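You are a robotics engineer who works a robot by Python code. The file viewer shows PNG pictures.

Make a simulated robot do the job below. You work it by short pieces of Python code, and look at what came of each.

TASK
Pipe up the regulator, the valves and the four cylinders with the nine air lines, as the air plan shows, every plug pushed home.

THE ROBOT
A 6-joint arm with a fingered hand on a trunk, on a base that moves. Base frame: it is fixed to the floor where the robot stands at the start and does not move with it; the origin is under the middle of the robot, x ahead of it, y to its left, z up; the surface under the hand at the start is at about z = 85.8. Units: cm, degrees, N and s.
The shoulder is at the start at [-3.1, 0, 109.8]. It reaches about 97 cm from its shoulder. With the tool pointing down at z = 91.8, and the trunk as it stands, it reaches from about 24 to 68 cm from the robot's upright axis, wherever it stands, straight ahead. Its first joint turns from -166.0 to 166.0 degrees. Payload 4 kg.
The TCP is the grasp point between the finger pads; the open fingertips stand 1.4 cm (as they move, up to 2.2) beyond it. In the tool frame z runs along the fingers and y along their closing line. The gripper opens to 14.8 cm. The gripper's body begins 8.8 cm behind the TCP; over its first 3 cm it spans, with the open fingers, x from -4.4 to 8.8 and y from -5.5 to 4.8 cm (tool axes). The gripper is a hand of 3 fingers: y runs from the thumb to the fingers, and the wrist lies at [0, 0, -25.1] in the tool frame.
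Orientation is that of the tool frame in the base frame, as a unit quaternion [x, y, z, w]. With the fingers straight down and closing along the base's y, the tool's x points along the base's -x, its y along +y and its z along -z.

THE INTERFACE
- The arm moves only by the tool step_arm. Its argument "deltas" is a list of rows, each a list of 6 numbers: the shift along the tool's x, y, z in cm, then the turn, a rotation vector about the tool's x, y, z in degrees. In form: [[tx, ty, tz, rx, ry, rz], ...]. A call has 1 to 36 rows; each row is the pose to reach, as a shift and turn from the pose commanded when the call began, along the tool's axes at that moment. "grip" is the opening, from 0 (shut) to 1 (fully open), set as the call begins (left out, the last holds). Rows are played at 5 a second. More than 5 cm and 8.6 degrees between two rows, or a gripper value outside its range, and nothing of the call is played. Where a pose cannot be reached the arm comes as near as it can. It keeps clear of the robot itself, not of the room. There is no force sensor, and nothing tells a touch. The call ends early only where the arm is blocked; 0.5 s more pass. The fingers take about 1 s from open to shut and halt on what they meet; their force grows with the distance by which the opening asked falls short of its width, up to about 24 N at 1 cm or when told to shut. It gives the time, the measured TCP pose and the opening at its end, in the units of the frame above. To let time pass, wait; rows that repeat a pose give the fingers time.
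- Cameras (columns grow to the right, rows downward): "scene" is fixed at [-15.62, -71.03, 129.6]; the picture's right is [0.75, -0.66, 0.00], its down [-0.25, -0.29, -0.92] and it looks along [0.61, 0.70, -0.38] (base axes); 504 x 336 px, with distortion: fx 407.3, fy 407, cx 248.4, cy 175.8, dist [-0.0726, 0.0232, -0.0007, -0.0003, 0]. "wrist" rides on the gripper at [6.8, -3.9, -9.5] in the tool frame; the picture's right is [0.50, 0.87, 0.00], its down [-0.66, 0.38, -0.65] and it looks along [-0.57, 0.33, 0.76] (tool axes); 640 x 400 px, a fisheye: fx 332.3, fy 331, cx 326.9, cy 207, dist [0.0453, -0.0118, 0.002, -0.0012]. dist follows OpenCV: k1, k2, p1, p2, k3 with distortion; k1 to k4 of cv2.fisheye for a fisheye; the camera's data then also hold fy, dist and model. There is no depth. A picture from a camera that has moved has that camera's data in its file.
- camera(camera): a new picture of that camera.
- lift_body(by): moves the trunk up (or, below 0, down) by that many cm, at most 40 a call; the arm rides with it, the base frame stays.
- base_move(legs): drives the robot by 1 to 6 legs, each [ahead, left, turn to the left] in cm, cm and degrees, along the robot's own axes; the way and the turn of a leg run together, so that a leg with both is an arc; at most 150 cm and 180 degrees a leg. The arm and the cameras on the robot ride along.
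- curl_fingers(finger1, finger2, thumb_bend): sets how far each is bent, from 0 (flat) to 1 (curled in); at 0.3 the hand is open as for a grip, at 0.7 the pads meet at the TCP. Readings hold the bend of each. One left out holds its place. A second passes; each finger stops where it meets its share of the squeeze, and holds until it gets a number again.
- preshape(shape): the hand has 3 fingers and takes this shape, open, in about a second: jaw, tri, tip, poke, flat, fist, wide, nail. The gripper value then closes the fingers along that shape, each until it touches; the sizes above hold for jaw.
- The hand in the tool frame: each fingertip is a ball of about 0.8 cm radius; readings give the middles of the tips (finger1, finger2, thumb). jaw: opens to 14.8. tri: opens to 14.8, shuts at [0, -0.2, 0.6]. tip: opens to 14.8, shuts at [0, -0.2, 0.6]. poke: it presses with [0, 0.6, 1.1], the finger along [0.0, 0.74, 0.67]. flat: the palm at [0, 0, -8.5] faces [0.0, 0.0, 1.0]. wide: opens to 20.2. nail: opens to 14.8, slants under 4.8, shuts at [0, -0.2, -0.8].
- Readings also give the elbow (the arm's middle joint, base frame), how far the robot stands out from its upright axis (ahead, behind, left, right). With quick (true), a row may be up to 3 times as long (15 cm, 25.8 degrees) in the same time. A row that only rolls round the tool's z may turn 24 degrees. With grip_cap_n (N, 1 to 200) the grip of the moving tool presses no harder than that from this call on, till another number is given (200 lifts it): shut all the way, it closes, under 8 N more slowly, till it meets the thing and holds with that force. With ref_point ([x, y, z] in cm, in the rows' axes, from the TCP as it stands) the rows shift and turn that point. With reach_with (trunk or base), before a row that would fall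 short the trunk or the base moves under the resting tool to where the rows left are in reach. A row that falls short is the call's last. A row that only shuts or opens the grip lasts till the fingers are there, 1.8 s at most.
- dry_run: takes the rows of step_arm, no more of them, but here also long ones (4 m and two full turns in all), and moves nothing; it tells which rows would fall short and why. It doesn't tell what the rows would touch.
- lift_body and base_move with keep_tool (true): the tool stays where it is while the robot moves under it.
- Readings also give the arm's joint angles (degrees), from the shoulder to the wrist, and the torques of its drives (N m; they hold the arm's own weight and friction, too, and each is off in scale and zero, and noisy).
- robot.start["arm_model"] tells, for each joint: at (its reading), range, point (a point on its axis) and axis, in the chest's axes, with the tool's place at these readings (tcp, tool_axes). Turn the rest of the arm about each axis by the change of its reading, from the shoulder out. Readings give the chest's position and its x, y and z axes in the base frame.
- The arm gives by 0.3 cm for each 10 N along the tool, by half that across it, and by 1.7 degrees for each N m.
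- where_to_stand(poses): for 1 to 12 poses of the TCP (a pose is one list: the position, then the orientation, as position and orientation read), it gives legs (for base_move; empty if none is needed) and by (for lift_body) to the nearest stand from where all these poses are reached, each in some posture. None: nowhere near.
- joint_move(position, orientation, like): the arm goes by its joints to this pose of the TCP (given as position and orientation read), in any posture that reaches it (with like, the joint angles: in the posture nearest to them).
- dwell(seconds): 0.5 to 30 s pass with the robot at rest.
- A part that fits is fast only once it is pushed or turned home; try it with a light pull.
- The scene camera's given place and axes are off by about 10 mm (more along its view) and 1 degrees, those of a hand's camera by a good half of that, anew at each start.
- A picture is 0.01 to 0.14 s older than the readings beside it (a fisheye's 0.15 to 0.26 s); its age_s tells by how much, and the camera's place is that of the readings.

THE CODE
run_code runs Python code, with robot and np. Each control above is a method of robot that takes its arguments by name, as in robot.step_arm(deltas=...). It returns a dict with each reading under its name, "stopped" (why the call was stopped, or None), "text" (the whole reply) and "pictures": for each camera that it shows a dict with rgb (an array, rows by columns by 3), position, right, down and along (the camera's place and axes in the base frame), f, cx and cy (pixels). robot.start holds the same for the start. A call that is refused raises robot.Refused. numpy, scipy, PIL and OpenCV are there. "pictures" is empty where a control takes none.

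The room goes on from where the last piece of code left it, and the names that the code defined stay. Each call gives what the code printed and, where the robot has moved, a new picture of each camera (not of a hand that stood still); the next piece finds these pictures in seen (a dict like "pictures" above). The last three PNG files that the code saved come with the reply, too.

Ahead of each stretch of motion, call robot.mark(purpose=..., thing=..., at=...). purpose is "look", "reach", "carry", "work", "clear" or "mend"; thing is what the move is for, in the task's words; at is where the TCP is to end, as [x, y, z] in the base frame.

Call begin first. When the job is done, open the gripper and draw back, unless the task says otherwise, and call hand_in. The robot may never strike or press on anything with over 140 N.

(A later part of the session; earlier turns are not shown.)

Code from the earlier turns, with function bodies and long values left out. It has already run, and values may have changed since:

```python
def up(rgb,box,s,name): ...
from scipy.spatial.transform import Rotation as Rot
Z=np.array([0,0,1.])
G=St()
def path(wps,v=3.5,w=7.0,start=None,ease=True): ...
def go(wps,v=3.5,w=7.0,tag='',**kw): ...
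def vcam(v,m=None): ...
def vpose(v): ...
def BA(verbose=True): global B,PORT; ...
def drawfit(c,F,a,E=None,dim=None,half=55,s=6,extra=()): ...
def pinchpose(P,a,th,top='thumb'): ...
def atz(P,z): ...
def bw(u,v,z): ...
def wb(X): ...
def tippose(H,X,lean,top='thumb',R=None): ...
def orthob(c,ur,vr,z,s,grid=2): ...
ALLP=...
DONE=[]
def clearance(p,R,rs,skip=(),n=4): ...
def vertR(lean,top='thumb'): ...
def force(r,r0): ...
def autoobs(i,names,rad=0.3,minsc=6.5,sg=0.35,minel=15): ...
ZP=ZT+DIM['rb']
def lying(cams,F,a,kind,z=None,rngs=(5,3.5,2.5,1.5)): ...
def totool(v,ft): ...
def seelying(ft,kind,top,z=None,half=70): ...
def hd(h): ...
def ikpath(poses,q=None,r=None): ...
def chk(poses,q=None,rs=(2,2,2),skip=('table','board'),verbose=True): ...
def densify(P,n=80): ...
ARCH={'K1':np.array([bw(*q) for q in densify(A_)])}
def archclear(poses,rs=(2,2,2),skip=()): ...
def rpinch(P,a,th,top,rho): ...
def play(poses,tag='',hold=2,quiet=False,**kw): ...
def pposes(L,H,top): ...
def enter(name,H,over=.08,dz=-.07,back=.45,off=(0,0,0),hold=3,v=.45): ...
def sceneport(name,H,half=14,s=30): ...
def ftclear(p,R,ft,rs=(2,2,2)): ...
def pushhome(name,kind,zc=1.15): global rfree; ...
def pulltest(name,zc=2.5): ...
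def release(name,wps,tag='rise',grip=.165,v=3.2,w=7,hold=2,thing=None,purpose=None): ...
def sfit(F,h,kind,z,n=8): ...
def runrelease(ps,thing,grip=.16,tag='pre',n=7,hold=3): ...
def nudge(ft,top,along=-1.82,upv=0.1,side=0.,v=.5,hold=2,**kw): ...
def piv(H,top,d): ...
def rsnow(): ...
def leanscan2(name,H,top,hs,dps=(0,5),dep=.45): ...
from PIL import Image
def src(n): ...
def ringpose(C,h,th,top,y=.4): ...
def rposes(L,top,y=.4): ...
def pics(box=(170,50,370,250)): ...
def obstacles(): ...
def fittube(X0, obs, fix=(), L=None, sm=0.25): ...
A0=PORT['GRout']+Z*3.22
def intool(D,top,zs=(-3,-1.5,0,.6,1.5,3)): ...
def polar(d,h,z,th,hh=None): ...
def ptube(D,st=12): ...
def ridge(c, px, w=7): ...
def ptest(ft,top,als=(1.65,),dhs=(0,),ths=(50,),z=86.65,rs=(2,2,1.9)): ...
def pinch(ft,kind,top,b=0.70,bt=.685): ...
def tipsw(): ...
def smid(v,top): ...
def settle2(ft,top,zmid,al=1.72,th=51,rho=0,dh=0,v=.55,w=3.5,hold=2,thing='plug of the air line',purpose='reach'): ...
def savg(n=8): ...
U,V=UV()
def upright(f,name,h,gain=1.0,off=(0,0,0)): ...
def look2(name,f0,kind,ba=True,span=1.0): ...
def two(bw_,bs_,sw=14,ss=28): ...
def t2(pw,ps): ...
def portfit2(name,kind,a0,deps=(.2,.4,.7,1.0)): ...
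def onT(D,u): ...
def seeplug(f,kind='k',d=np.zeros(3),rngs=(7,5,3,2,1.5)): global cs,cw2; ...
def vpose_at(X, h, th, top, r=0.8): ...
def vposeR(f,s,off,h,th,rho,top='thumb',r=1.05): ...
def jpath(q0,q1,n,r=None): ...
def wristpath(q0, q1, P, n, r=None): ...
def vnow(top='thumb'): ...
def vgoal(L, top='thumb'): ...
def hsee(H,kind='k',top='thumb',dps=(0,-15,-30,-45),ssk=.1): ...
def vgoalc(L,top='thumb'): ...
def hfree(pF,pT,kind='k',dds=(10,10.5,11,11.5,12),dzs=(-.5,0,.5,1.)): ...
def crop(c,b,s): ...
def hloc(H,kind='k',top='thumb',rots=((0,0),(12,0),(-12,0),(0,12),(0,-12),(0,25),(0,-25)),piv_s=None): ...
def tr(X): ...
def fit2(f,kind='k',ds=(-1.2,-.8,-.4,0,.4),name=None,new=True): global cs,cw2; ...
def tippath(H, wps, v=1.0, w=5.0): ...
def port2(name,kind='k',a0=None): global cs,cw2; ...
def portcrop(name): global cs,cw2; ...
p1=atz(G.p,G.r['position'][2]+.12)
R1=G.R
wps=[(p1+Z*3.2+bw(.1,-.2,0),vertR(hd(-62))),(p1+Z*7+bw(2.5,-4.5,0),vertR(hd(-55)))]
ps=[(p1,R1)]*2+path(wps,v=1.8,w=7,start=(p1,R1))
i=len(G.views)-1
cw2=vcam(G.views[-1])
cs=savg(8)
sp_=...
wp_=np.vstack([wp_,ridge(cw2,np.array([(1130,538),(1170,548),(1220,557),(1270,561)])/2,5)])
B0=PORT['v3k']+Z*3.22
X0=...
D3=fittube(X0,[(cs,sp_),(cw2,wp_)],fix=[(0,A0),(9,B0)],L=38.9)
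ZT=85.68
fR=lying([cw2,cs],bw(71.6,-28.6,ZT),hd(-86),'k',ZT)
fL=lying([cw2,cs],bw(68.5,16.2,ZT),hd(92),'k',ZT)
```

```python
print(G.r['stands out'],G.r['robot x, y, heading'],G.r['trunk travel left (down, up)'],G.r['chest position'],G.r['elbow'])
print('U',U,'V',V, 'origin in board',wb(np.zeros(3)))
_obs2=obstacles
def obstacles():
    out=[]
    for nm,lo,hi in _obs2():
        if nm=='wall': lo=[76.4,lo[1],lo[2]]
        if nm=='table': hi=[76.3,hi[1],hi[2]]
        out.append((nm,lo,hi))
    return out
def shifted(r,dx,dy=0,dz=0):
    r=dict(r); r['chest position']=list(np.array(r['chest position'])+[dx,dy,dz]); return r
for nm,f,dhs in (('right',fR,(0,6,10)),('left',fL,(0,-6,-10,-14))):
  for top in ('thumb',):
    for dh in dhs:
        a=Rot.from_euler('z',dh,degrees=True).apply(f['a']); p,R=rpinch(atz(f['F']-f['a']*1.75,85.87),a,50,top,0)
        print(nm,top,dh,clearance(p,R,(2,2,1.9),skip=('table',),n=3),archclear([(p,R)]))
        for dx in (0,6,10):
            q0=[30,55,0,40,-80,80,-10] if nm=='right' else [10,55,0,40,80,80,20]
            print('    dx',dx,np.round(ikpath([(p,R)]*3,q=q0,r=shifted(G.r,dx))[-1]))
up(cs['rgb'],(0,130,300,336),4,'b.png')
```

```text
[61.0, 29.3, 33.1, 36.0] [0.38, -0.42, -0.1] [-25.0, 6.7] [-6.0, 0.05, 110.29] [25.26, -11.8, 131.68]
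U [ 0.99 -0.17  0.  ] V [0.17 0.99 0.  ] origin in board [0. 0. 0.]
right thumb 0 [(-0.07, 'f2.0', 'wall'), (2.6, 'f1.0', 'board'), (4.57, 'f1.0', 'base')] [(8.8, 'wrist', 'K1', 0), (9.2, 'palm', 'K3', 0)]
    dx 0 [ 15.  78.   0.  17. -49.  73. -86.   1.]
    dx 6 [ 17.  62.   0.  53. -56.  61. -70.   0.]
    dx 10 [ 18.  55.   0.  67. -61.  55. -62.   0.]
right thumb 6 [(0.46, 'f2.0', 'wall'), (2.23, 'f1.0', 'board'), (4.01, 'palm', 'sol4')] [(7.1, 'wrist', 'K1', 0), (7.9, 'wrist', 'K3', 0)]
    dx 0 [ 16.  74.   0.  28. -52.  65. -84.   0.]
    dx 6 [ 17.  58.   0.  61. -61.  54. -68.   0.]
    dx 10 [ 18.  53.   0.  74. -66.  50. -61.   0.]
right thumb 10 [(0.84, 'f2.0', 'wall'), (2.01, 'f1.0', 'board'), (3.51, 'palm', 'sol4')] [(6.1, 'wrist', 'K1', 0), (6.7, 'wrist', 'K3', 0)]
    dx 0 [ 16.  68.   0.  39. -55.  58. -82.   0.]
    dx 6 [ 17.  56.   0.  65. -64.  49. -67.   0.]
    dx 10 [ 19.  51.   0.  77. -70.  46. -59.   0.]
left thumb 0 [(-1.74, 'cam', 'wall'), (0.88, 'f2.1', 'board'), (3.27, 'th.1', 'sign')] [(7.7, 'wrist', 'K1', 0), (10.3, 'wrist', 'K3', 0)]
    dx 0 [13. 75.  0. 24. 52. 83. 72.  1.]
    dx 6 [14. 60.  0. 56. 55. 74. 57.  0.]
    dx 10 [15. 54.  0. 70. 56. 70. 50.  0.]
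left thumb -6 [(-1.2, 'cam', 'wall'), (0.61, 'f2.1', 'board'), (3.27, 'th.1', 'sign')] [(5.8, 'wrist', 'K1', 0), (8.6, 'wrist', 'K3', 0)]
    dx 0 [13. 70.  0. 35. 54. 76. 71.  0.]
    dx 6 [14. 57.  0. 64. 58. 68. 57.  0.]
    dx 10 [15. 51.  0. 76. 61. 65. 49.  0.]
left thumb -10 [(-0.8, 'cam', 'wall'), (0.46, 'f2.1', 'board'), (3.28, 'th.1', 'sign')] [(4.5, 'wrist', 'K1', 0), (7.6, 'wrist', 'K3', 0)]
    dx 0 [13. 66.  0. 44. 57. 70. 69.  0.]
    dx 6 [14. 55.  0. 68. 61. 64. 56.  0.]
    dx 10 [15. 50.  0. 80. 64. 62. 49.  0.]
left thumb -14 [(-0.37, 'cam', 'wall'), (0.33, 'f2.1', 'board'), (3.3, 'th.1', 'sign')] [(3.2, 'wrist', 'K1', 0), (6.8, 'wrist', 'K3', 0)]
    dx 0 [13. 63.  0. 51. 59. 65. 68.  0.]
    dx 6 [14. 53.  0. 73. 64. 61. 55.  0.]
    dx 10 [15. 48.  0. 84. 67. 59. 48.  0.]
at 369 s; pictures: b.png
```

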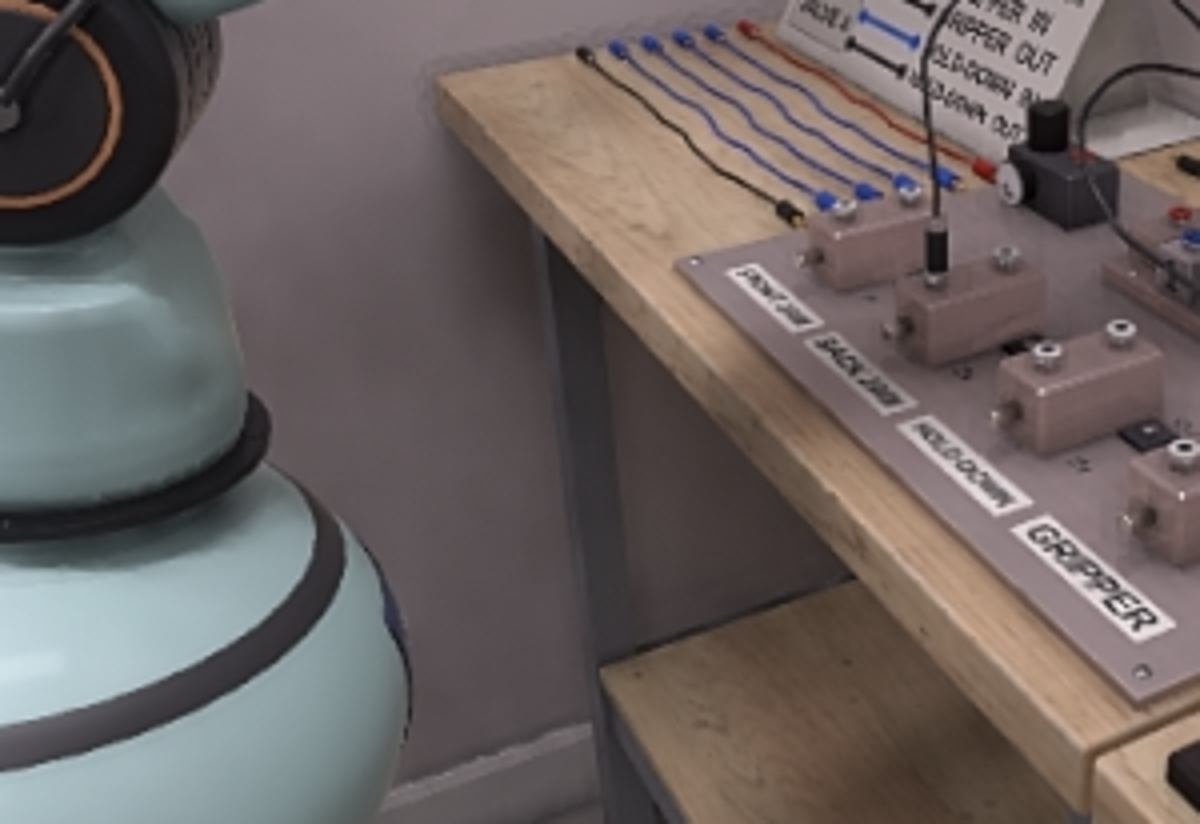

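```python
def hoverpose(f,z,dh=0,th=50,top='thumb',al=1.75):
    a=Rot.from_euler('z',dh,degrees=True).apply(f['a']); return rpinch(atz(f['F']-f['a']*al,z),a,th,top,0)
pH,RH=hoverpose(fR,87.7,7)
w1=pinchpose(bw(66.5,-23.5,95),hd(-68),27)
ps=path([w1,(pH,RH)],v=2.6,w=7); Q=chk(ps,skip=()); print(archclear(ps)); print(np.round(Q[:,:7]))
robot.mark(purpose='reach',thing='right plug of the black air line behind the board',at=pH.tolist())
r=play(ps,tag='hover',grip=.16,hold=3)
i=len(G.views)-1; t=autoobs(i,[k for k in ALLP if k not in DONE],.25,minel=12); BA(False); tipsw(); print(ZP)
ft=seelying(fR,'k','thumb',85.68); pics((260,50,460,250))
```

```text
rows 10 end q [ 16.  70.   0.  33. -52.  63. -84.] min margin [139.  48.  99.  31. 112.  44.  32.] min q6 55 max step 8 err 0.01 clear ((0.55, 'f2.0', 'wall'), 9)
[(5.8, 'f2.2', 'K3', 0), (7.4, 'wrist', 'K1', 9)]
[[  25.   41.    0.   58.    2.   71. -140.]
 [  25.   42.    0.   58.   -3.   67. -135.]
 [  24.   43.    0.   57.   -8.   63. -129.]
 [  23.   45.    0.   57.  -14.   59. -122.]
 [  22.   47.    0.   56.  -21.   56. -114.]
 [  20.   50.    0.   54.  -29.   55. -106.]
 [  19.   54.    0.   50.  -37.   56.  -98.]
 [  18.   59.    0.   45.  -44.   58.  -91.]
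 [  16.   66.    0.   38.  -50.   61.  -86.]
 [  16.   70.    0.   33.  -52.   63.  -84.]]
t 371.4 pos [65.77, -38.58, 88.51] err [-0.07 -0.09 -0.19] rot err [0.2  0.16 0.18] gap 2.4 stopped None
  tips [[1.82, 1.03, 0.6], [-1.67, 0.95, 0.64], [-0.02, -1.96, 0.64]] bend [0.64, 0.64, 0.64] 
  q [15.8, 70.1, 0.0, 32.2, -51.9, 63.2, -84.9] tau [1.51, -28.86, -0.02, -7.27, -0.88, -0.08, 0.02]
tips [[69.56, -27.27, 87.31], [73.0, -26.66, 87.33], [71.76, -28.83, 89.56]]
85.678
lying [ 71.53 -28.77  85.61] heading -85.6 phi 39.4 skew 6.9 | along -1.84 up 1.69 side -0.12 n [44] rms 0.88
at 371 s; pictures: scene, wrist, a.png, w.png, s.png
```

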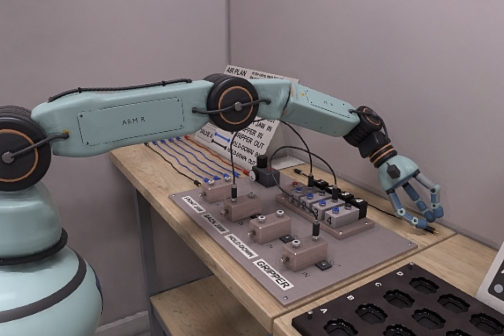

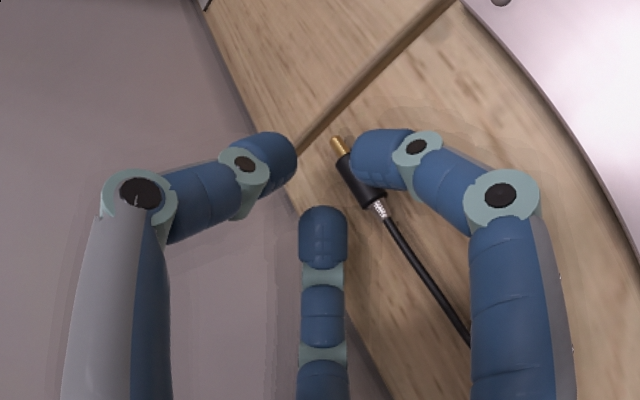

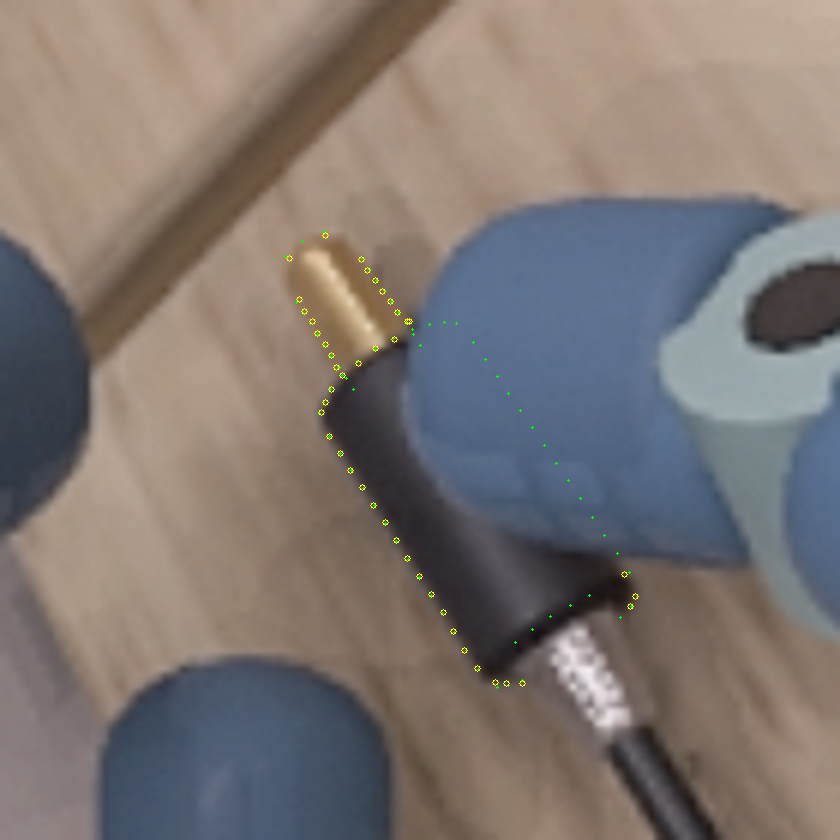

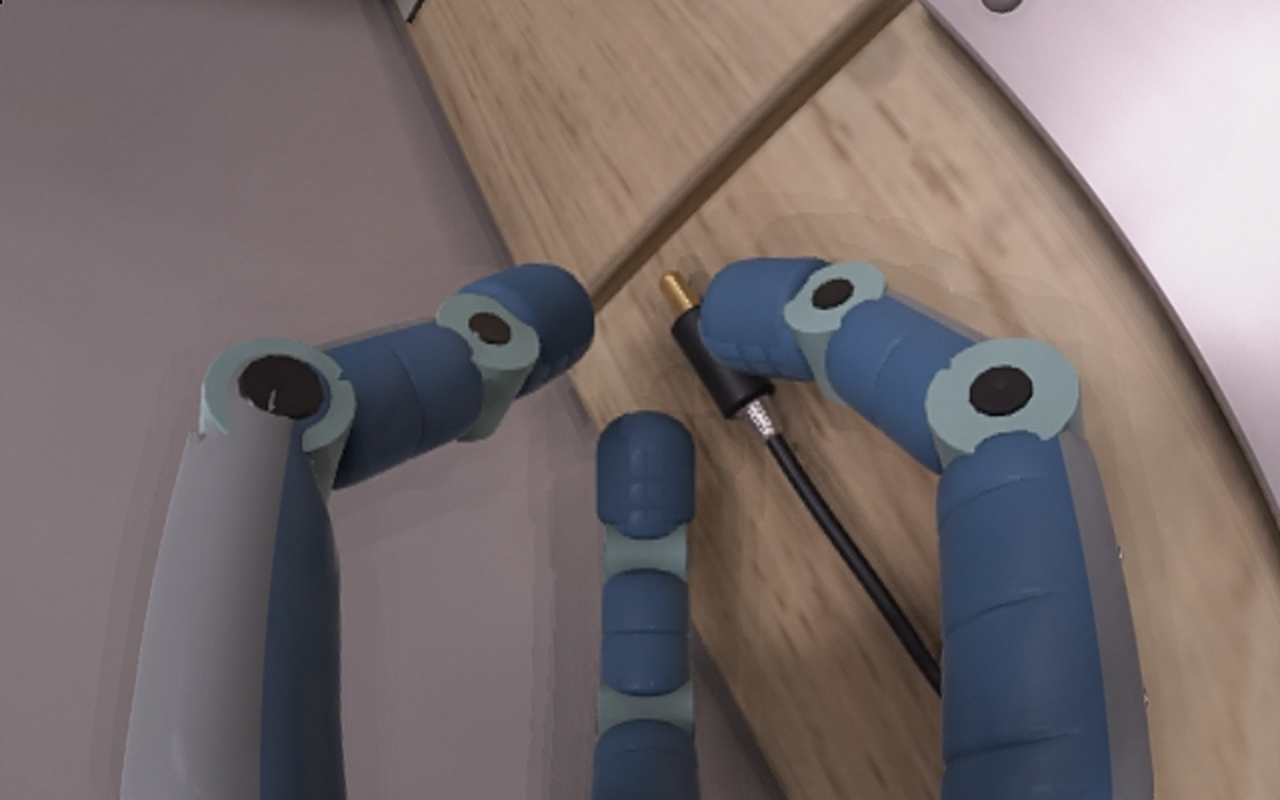

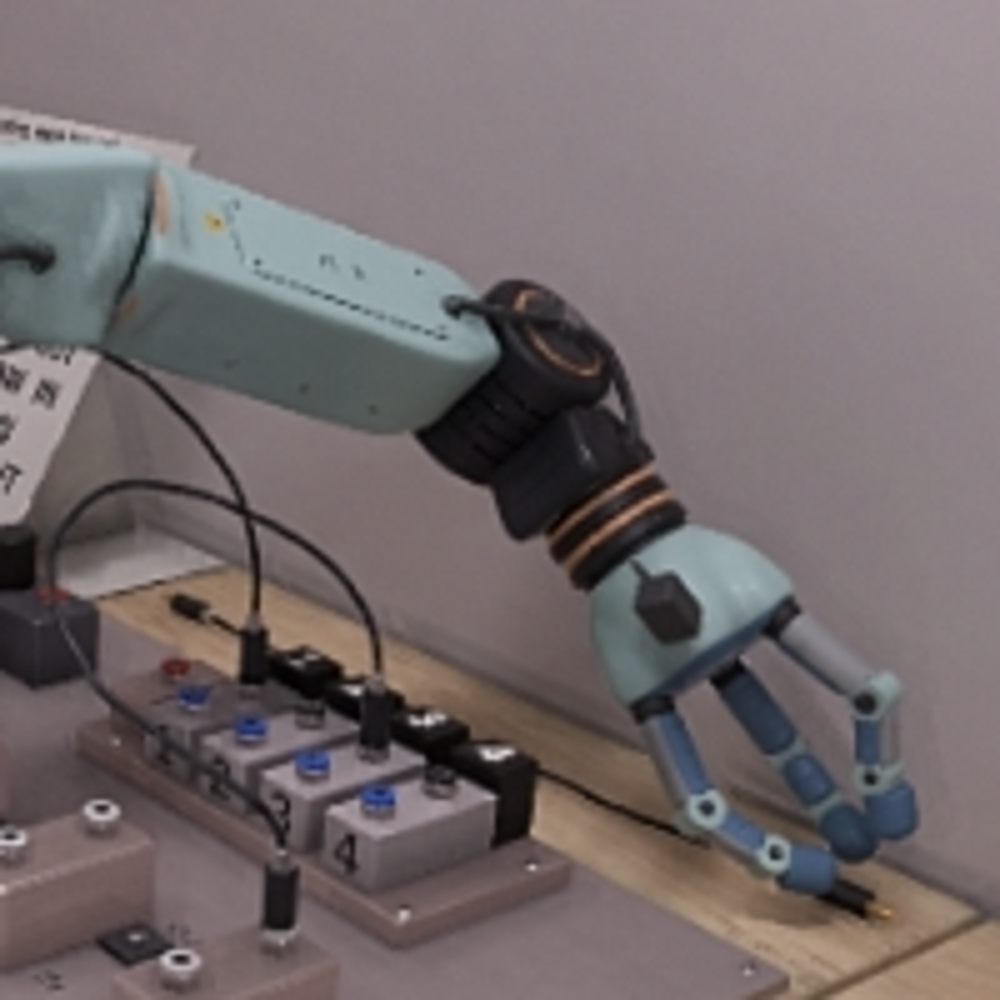

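```python
r0=G.r; vh=G.views[-1]
r=settle2(ft,'thumb',85.62,al=1.78,th=50,dh=6,thing='right plug of the black air line behind the board'); tipsw(); print('force',force(G.r,r0),'r',rsnow())
ft2=seelying(ft,'k','thumb',85.68)
H=hloc(totool(G.views[-1],ft2))
```

```text
settle [ 0.03 -0.04 -1.7 ]
t 372.9 pos [65.76, -38.59, 86.98] err [-0.1  -0.05 -0.02] rot err [-0.04 -0.09  0.15] gap 2.38 stopped None
  tips [[1.78, 0.89, 0.57], [-1.67, 0.95, 0.64], [-0.02, -1.96, 0.64]] bend [0.64, 0.64, 0.64] 
  q [15.7, 72.8, 0.0, 29.4, -52.2, 63.9, -83.8] tau [1.38, -28.64, -0.19, -7.05, -0.71, -0.06, 0.04]
tips [[69.54, -27.3, 85.89], [72.94, -26.7, 85.81], [71.64, -28.83, 88.04]]
force [ 0.24 -0.39  0.45] r [1.99 1.92 1.96]
lying [ 71.57 -28.77  85.54] heading -85.6 phi 39.1 skew 5.9 | along -1.79 up 0.29 side -0.19 n [55] rms 0.75
F [-0.01  0.05  2.27] a [ 0.08 -0.61  0.79] phi 37.7 skew 4.8 | along -1.84 up 0.33 side -0.22 n [52] rms 0.58 | world [ 71.64 -28.8   85.46] [ 0.1  -0.99 -0.04]
 s 1.71 dist 1.97; s 1.98 dist 1.53; s 0.07 dist 2.59;
at 373 s; pictures: scene, wrist, a.png
```

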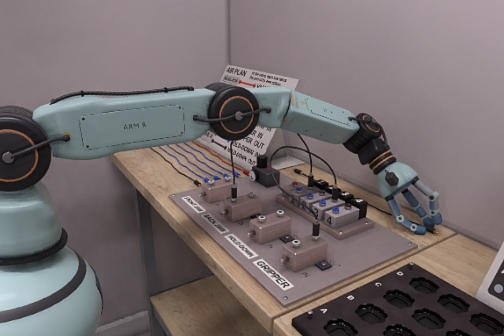

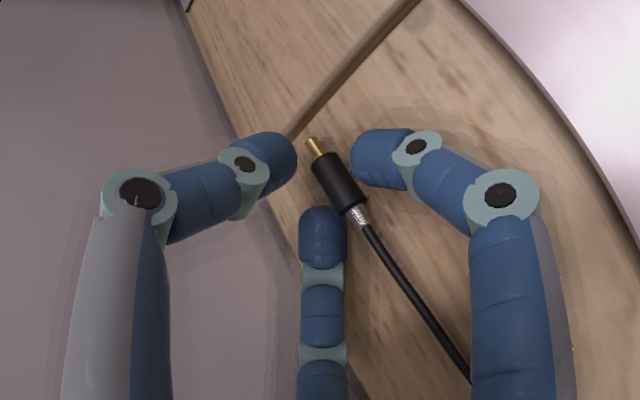

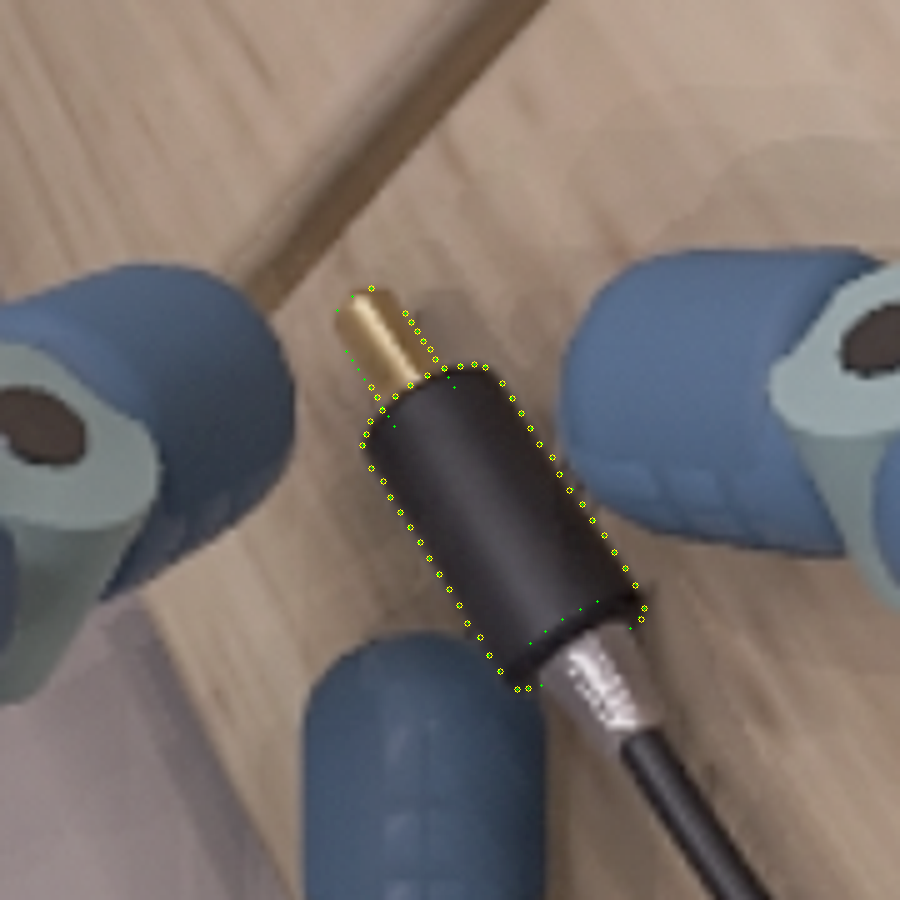

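```python
r0=G.r
r=go([(G.p+bw(.15,0,-.36),G.R)],v=.4,tag='settle',hold=2); tipsw(); print('force',force(G.r,r0),'r',rsnow())
ft2=seelying(ft2,'k','thumb',85.6)
```

```text
t 374.0 pos [65.88, -38.6, 86.88] err [-0.13 -0.04  0.24] rot err [-0.04 -0.09  0.15] gap 2.27 stopped None
  tips [[1.81, 0.81, 0.61], [-1.67, 0.82, 0.54], [-0.02, -1.96, 0.64]] bend [0.64, 0.65, 0.64] 
  q [15.7, 74.1, 0.0, 27.0, -51.7, 64.7, -84.7] tau [0.73, -24.38, 0.03, -5.25, 0.05, -0.53, 0.07]
tips [[69.66, -27.39, 85.75], [73.08, -26.7, 85.8], [71.78, -28.83, 87.87]]
force [-1.7   0.52  5.59] r [1.98 1.86 1.96]
lying [ 71.55 -28.83  85.54] heading -85.7 phi 39.5 skew 6.0 | along -1.79 up 0.23 side -0.04 n [48] rms 0.54
at 374 s; pictures: scene, wrist, a.png
```

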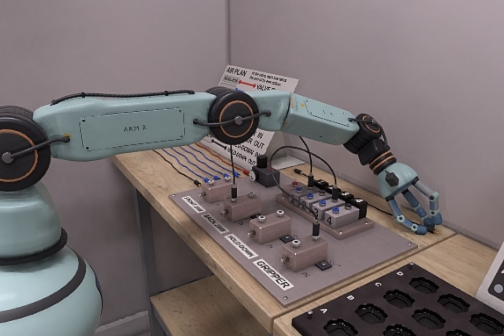

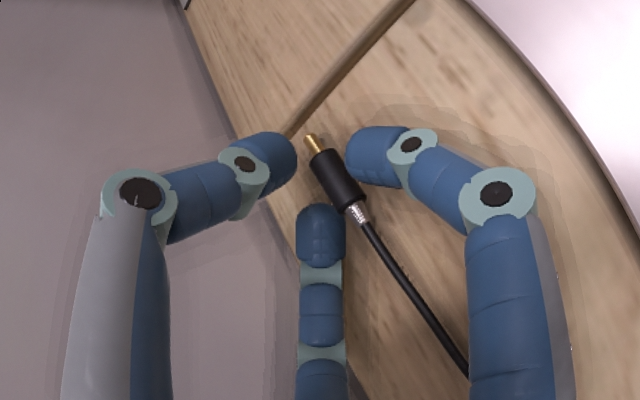

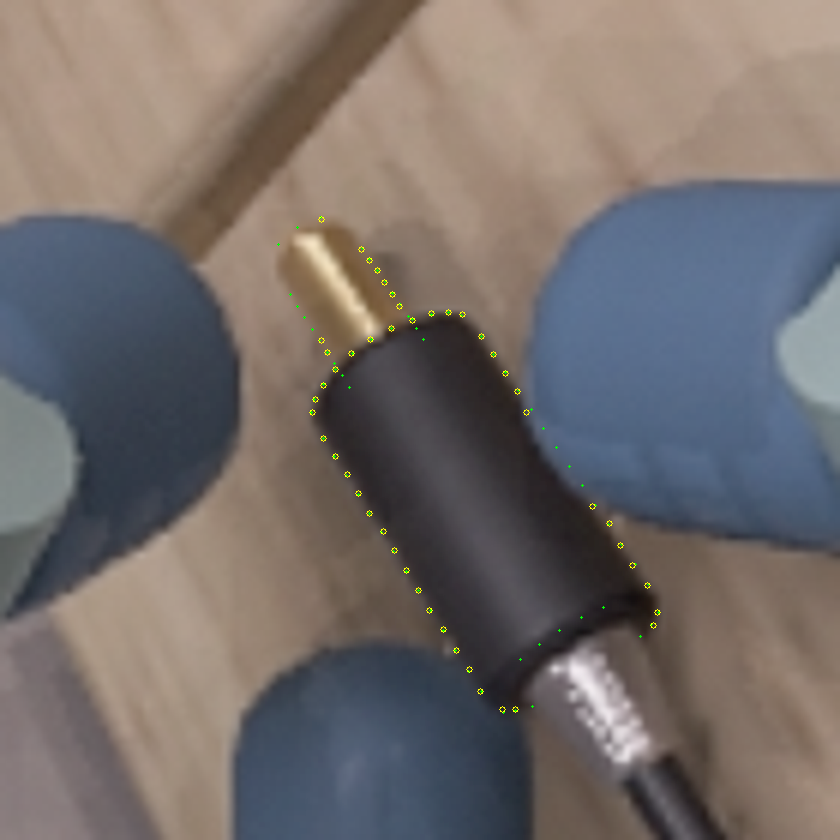

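```python
H=pinch(ft2,'k','thumb'); v=G.views[-1]; print('sep',np.linalg.norm(v['tips'][0]-v['tips'][1]))
t=v['tips'][2]; d=t-H['F']; print('thumb s %.2f dist %.2f'%(-(d@H['a']),np.linalg.norm(d-H['a']*(d@H['a']))))
for L in (-70,-80,-90,-100,-110,-120,-130):
    o=[]
    for dp in (0,10):
        p,R=tippose(piv(H,'thumb',dp),PORT['v4k']-Z*.45,hd(L),'thumb'); o.append(clearance(p,R,rsnow(),skip=('c_v4k',),n=2))
    print(L,o,archclear([(p,R)],rsnow())[0][:3],'chuck',clearance(PORT['v4k']+Z*1.95,vertR(hd(L)),[2.0]*3,skip=('c_v4k',),n=1),archclear([(PORT['v4k']+Z*1.95,vertR(hd(L)))])[0][:3])
```

```text
t 375.3 pos [65.97, -38.69, 86.83] err [-0.04 -0.13  0.19] rot err [-0.14 -0.14  0.04] gap 1.42 stopped None
  tips [[1.38, 0.62, 0.8], [-1.27, 0.62, 0.79], [-0.02, -1.96, 0.64]] bend [0.65, 0.66, 0.64] 
  q [15.6, 74.0, 0.0, 27.2, -51.9, 64.5, -84.5] tau [1.58, -24.01, -0.25, -4.76, 0.15, 0.1, 0.0]
r [1.51 1.41 1.96]
in hand F [ 0.13 -0.2   2.27] a [ 0.05 -0.61  0.79] phi 37.4 skew 2.8 | along -1.67 up 0.25 side -0.01 n [41] rms 0.67
sep 2.650018867857359
thumb s 0.23 dist 2.39
-70 [[(0.75, 'th.2', 'sol4'), (1.36, 'th.2', 'V4')], [(0.5, 'th.2', 'sol4'), (0.95, 'th.2', 'V4')]] (3.3, 'f2.2', 'K3') chuck [(0.59, 'f2.2', 'sol4')] (1.5, 'f2.1', 'K3')
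-80 [[(1.07, 'th.2', 'sol4'), (1.4, 'th.2', 'V4')], [(0.83, 'th.2', 'sol4'), (0.97, 'th.2', 'V4')]] (3.5, 'f2.2', 'K3') chuck [(0.52, 'f2.2', 'sol4')] (2.1, 'f2.1', 'K3')
-90 [[(1.4, 'th.2', 'sol4'), (1.41, 'th.2', 'V4')], [(0.98, 'th.2', 'V4'), (1.16, 'th.2', 'sol4')]] (3.6, 'f1.2', 'K3') chuck [(0.5, 'f2.2', 'sol4')] (2.2, 'f1.0', 'K3')
-100 [[(1.4, 'th.2', 'V4'), (1.73, 'th.2', 'sol4')], [(0.97, 'th.2', 'V4'), (1.49, 'th.2', 'sol4')]] (3.4, 'f1.2', 'K3') chuck [(0.5, 'f2.2', 'sol4')] (1.5, 'f1.0', 'K3')
-110 [[(1.36, 'th.2', 'V4'), (1.94, 'f2.2', 'sol4')], [(0.95, 'th.2', 'V4'), (1.8, 'th.2', 'sol4')]] (2.1, 'cam', 'K3') chuck [(0.5, 'f2.2', 'sol4')] (0.8, 'f1.0', 'K3')
-120 [[(1.31, 'th.2', 'V4'), (1.71, 'th.2', 'c_v4b')], [(0.91, 'th.2', 'V4'), (1.16, 'cam', 'P_GRout')]] (0.3, 'cam', 'K3') chuck [(0.37, 'f1.2', 'P_v3k')] (0.1, 'f1.0', 'K3')
-130 [[(1.26, 'th.2', 'V4'), (1.33, 'th.2', 'c_v4b')], [(0.86, 'th.2', 'V4'), (1.12, 'th.2', 'c_v4b')]] (-0.8, 'cam', 'K3') chuck [(-0.16, 'f1.2', 'P_v3k')] (-0.5, 'f1.0', 'K3')
at 375 s; pictures: scene, wrist, a.png
```

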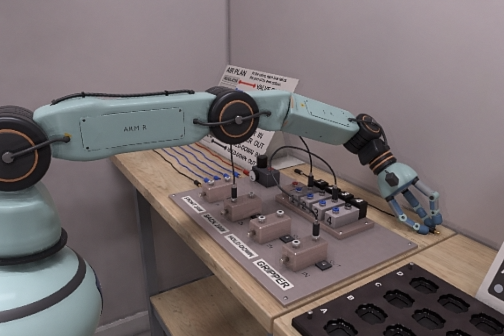

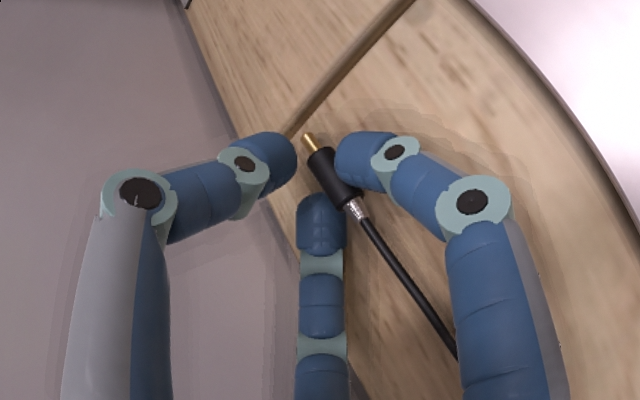

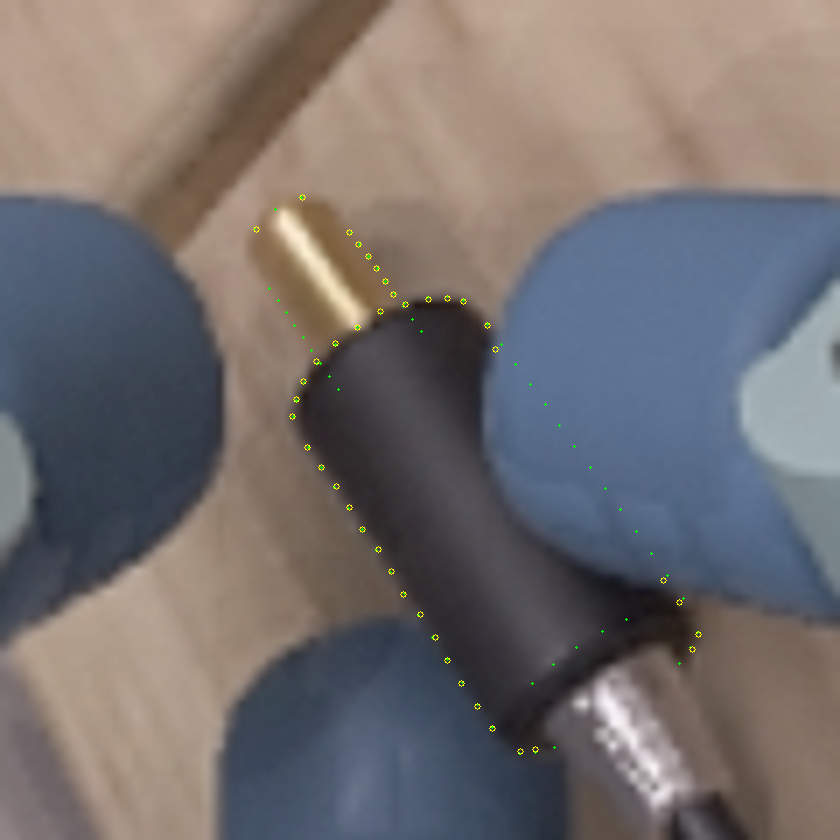

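```python
Hc=piv(H,'thumb',4)
fin=tippose(Hc,PORT['v4k']+Z*1.4,hd(-98),'thumb')
wps=pposes([(70.9,-27,88.6,-80,49),(65,-26.5,95,-85,33),(59,-21.5,97.5,-94,-8)],H,'thumb')+[fin]
ps=path(wps,v=2.2,w=7); Q=chk(ps,rs=rsnow()); print(archclear(ps,rsnow()))
for p,R in ps: print(np.round(wb(p+R.apply(H['F']+H['a']*1.2)),1),end=' ')
robot.mark(purpose='carry',thing='black air line to valve 4 black',at=ps[-1][0].tolist())
r=play(ps,tag='hover',hold=3); v=G.views[-1]; print('sep',np.linalg.norm(v['tips'][0]-v['tips'][1]))
i=len(G.views)-1; t=autoobs(i,[k for k in ALLP if k not in DONE],.25,minel=12); BA(False)
H=hsee(H,dps=(0,8,16)); p,R=vpose(v); f=fit2(dict(F=p+R.apply(H['F']),a=R.apply(H['a'])),name='v4k',ds=(-.3,0,.3)); pics((230,50,430,250))
```

```text
rows 18 end q [  41.   50.    0.   63.   45.   81. -128.] min margin [123.  45.  99.  25. 113.  34.  44.] min q6 64 max step 8 err 0.01 clear ((0.85, 'f2.0', 'wall'), 0)
[(3.5, 'f1.2', 'K3', 17), (7.4, 'wrist', 'K1', 0)]
[ 71.7 -30.   86.4] [ 71.3 -29.8  88.4] [ 70.2 -29.6  90.1] [ 68.8 -29.6  91.6] [ 67.2 -29.5  92.9] [ 65.4 -29.3  93.9] [ 64.1 -28.7  94.3] [ 62.9 -27.9  94.5] [ 61.8 -26.9  94.7] [ 60.7 -25.8  94.9] [ 59.8 -24.6  95. ] [ 59.  -23.4  95. ] [ 58.5 -22.2  94.9] [ 58.  -21.   94.6] [ 57.6 -19.7  94.1] [ 57.2 -18.4  93.5] [ 57.  -17.1  92.7] [ 57.  -16.6  92.3] t 379.6 pos [52.97, -27.08, 95.48] err [0.02 0.06 0.12] rot err [ 0.07 -0.25 -0.17] gap 2.2 stopped None
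  tips [[1.89, 1.15, 1.03], [-1.56, 1.11, 1.0], [-0.02, -1.96, 0.64]] bend [0.6, 0.62, 0.64] 
  q [41.5, 49.2, 0.0, 63.3, 45.7, 81.1, -128.6] tau [2.3, -24.64, 0.16, -6.72, 0.46, 0.33, 0.04]
sep 3.4503622998172236
in hand F [ 0.31 -0.23  2.02] a [ 0.06 -0.96  0.26] phi 75.1 skew 3.3 | along -1.58 up 0.62 side 0.06 n [7] rms 0.34
in hand F [ 0.3  -0.17  2.03] a [ 0.05 -0.99  0.16] phi 80.5 skew 2.9 | along -1.46 up 0.78 side 0.06 n [4] rms 0.01
in hand F [ 0.32 -0.22  1.99] a [ 0.06 -0.97  0.23] phi 76.9 skew 3.7 | along -1.55 up 0.64 side 0.06 n [5] rms 0.13
BEST phi 75.1 skew 3.3 | along -1.58 up 0.62 side 0.06 n [7] rms 0.34 world F [ 56.8 -16.8  93.7] [-0.12 -0.54 -0.83] r [2.21 1.91 1.96]
tip-port [ 0.17 -0.17  1.51] axis [-0.19 -0.6  -0.77] tilt 39.3 phi 80.8 skew 6.4 | along -1.32 up 1.56 side -0.37 n [3, 2] rms 0.10
at 380 s; pictures: scene, wrist, a.png, w.png, s.png
```

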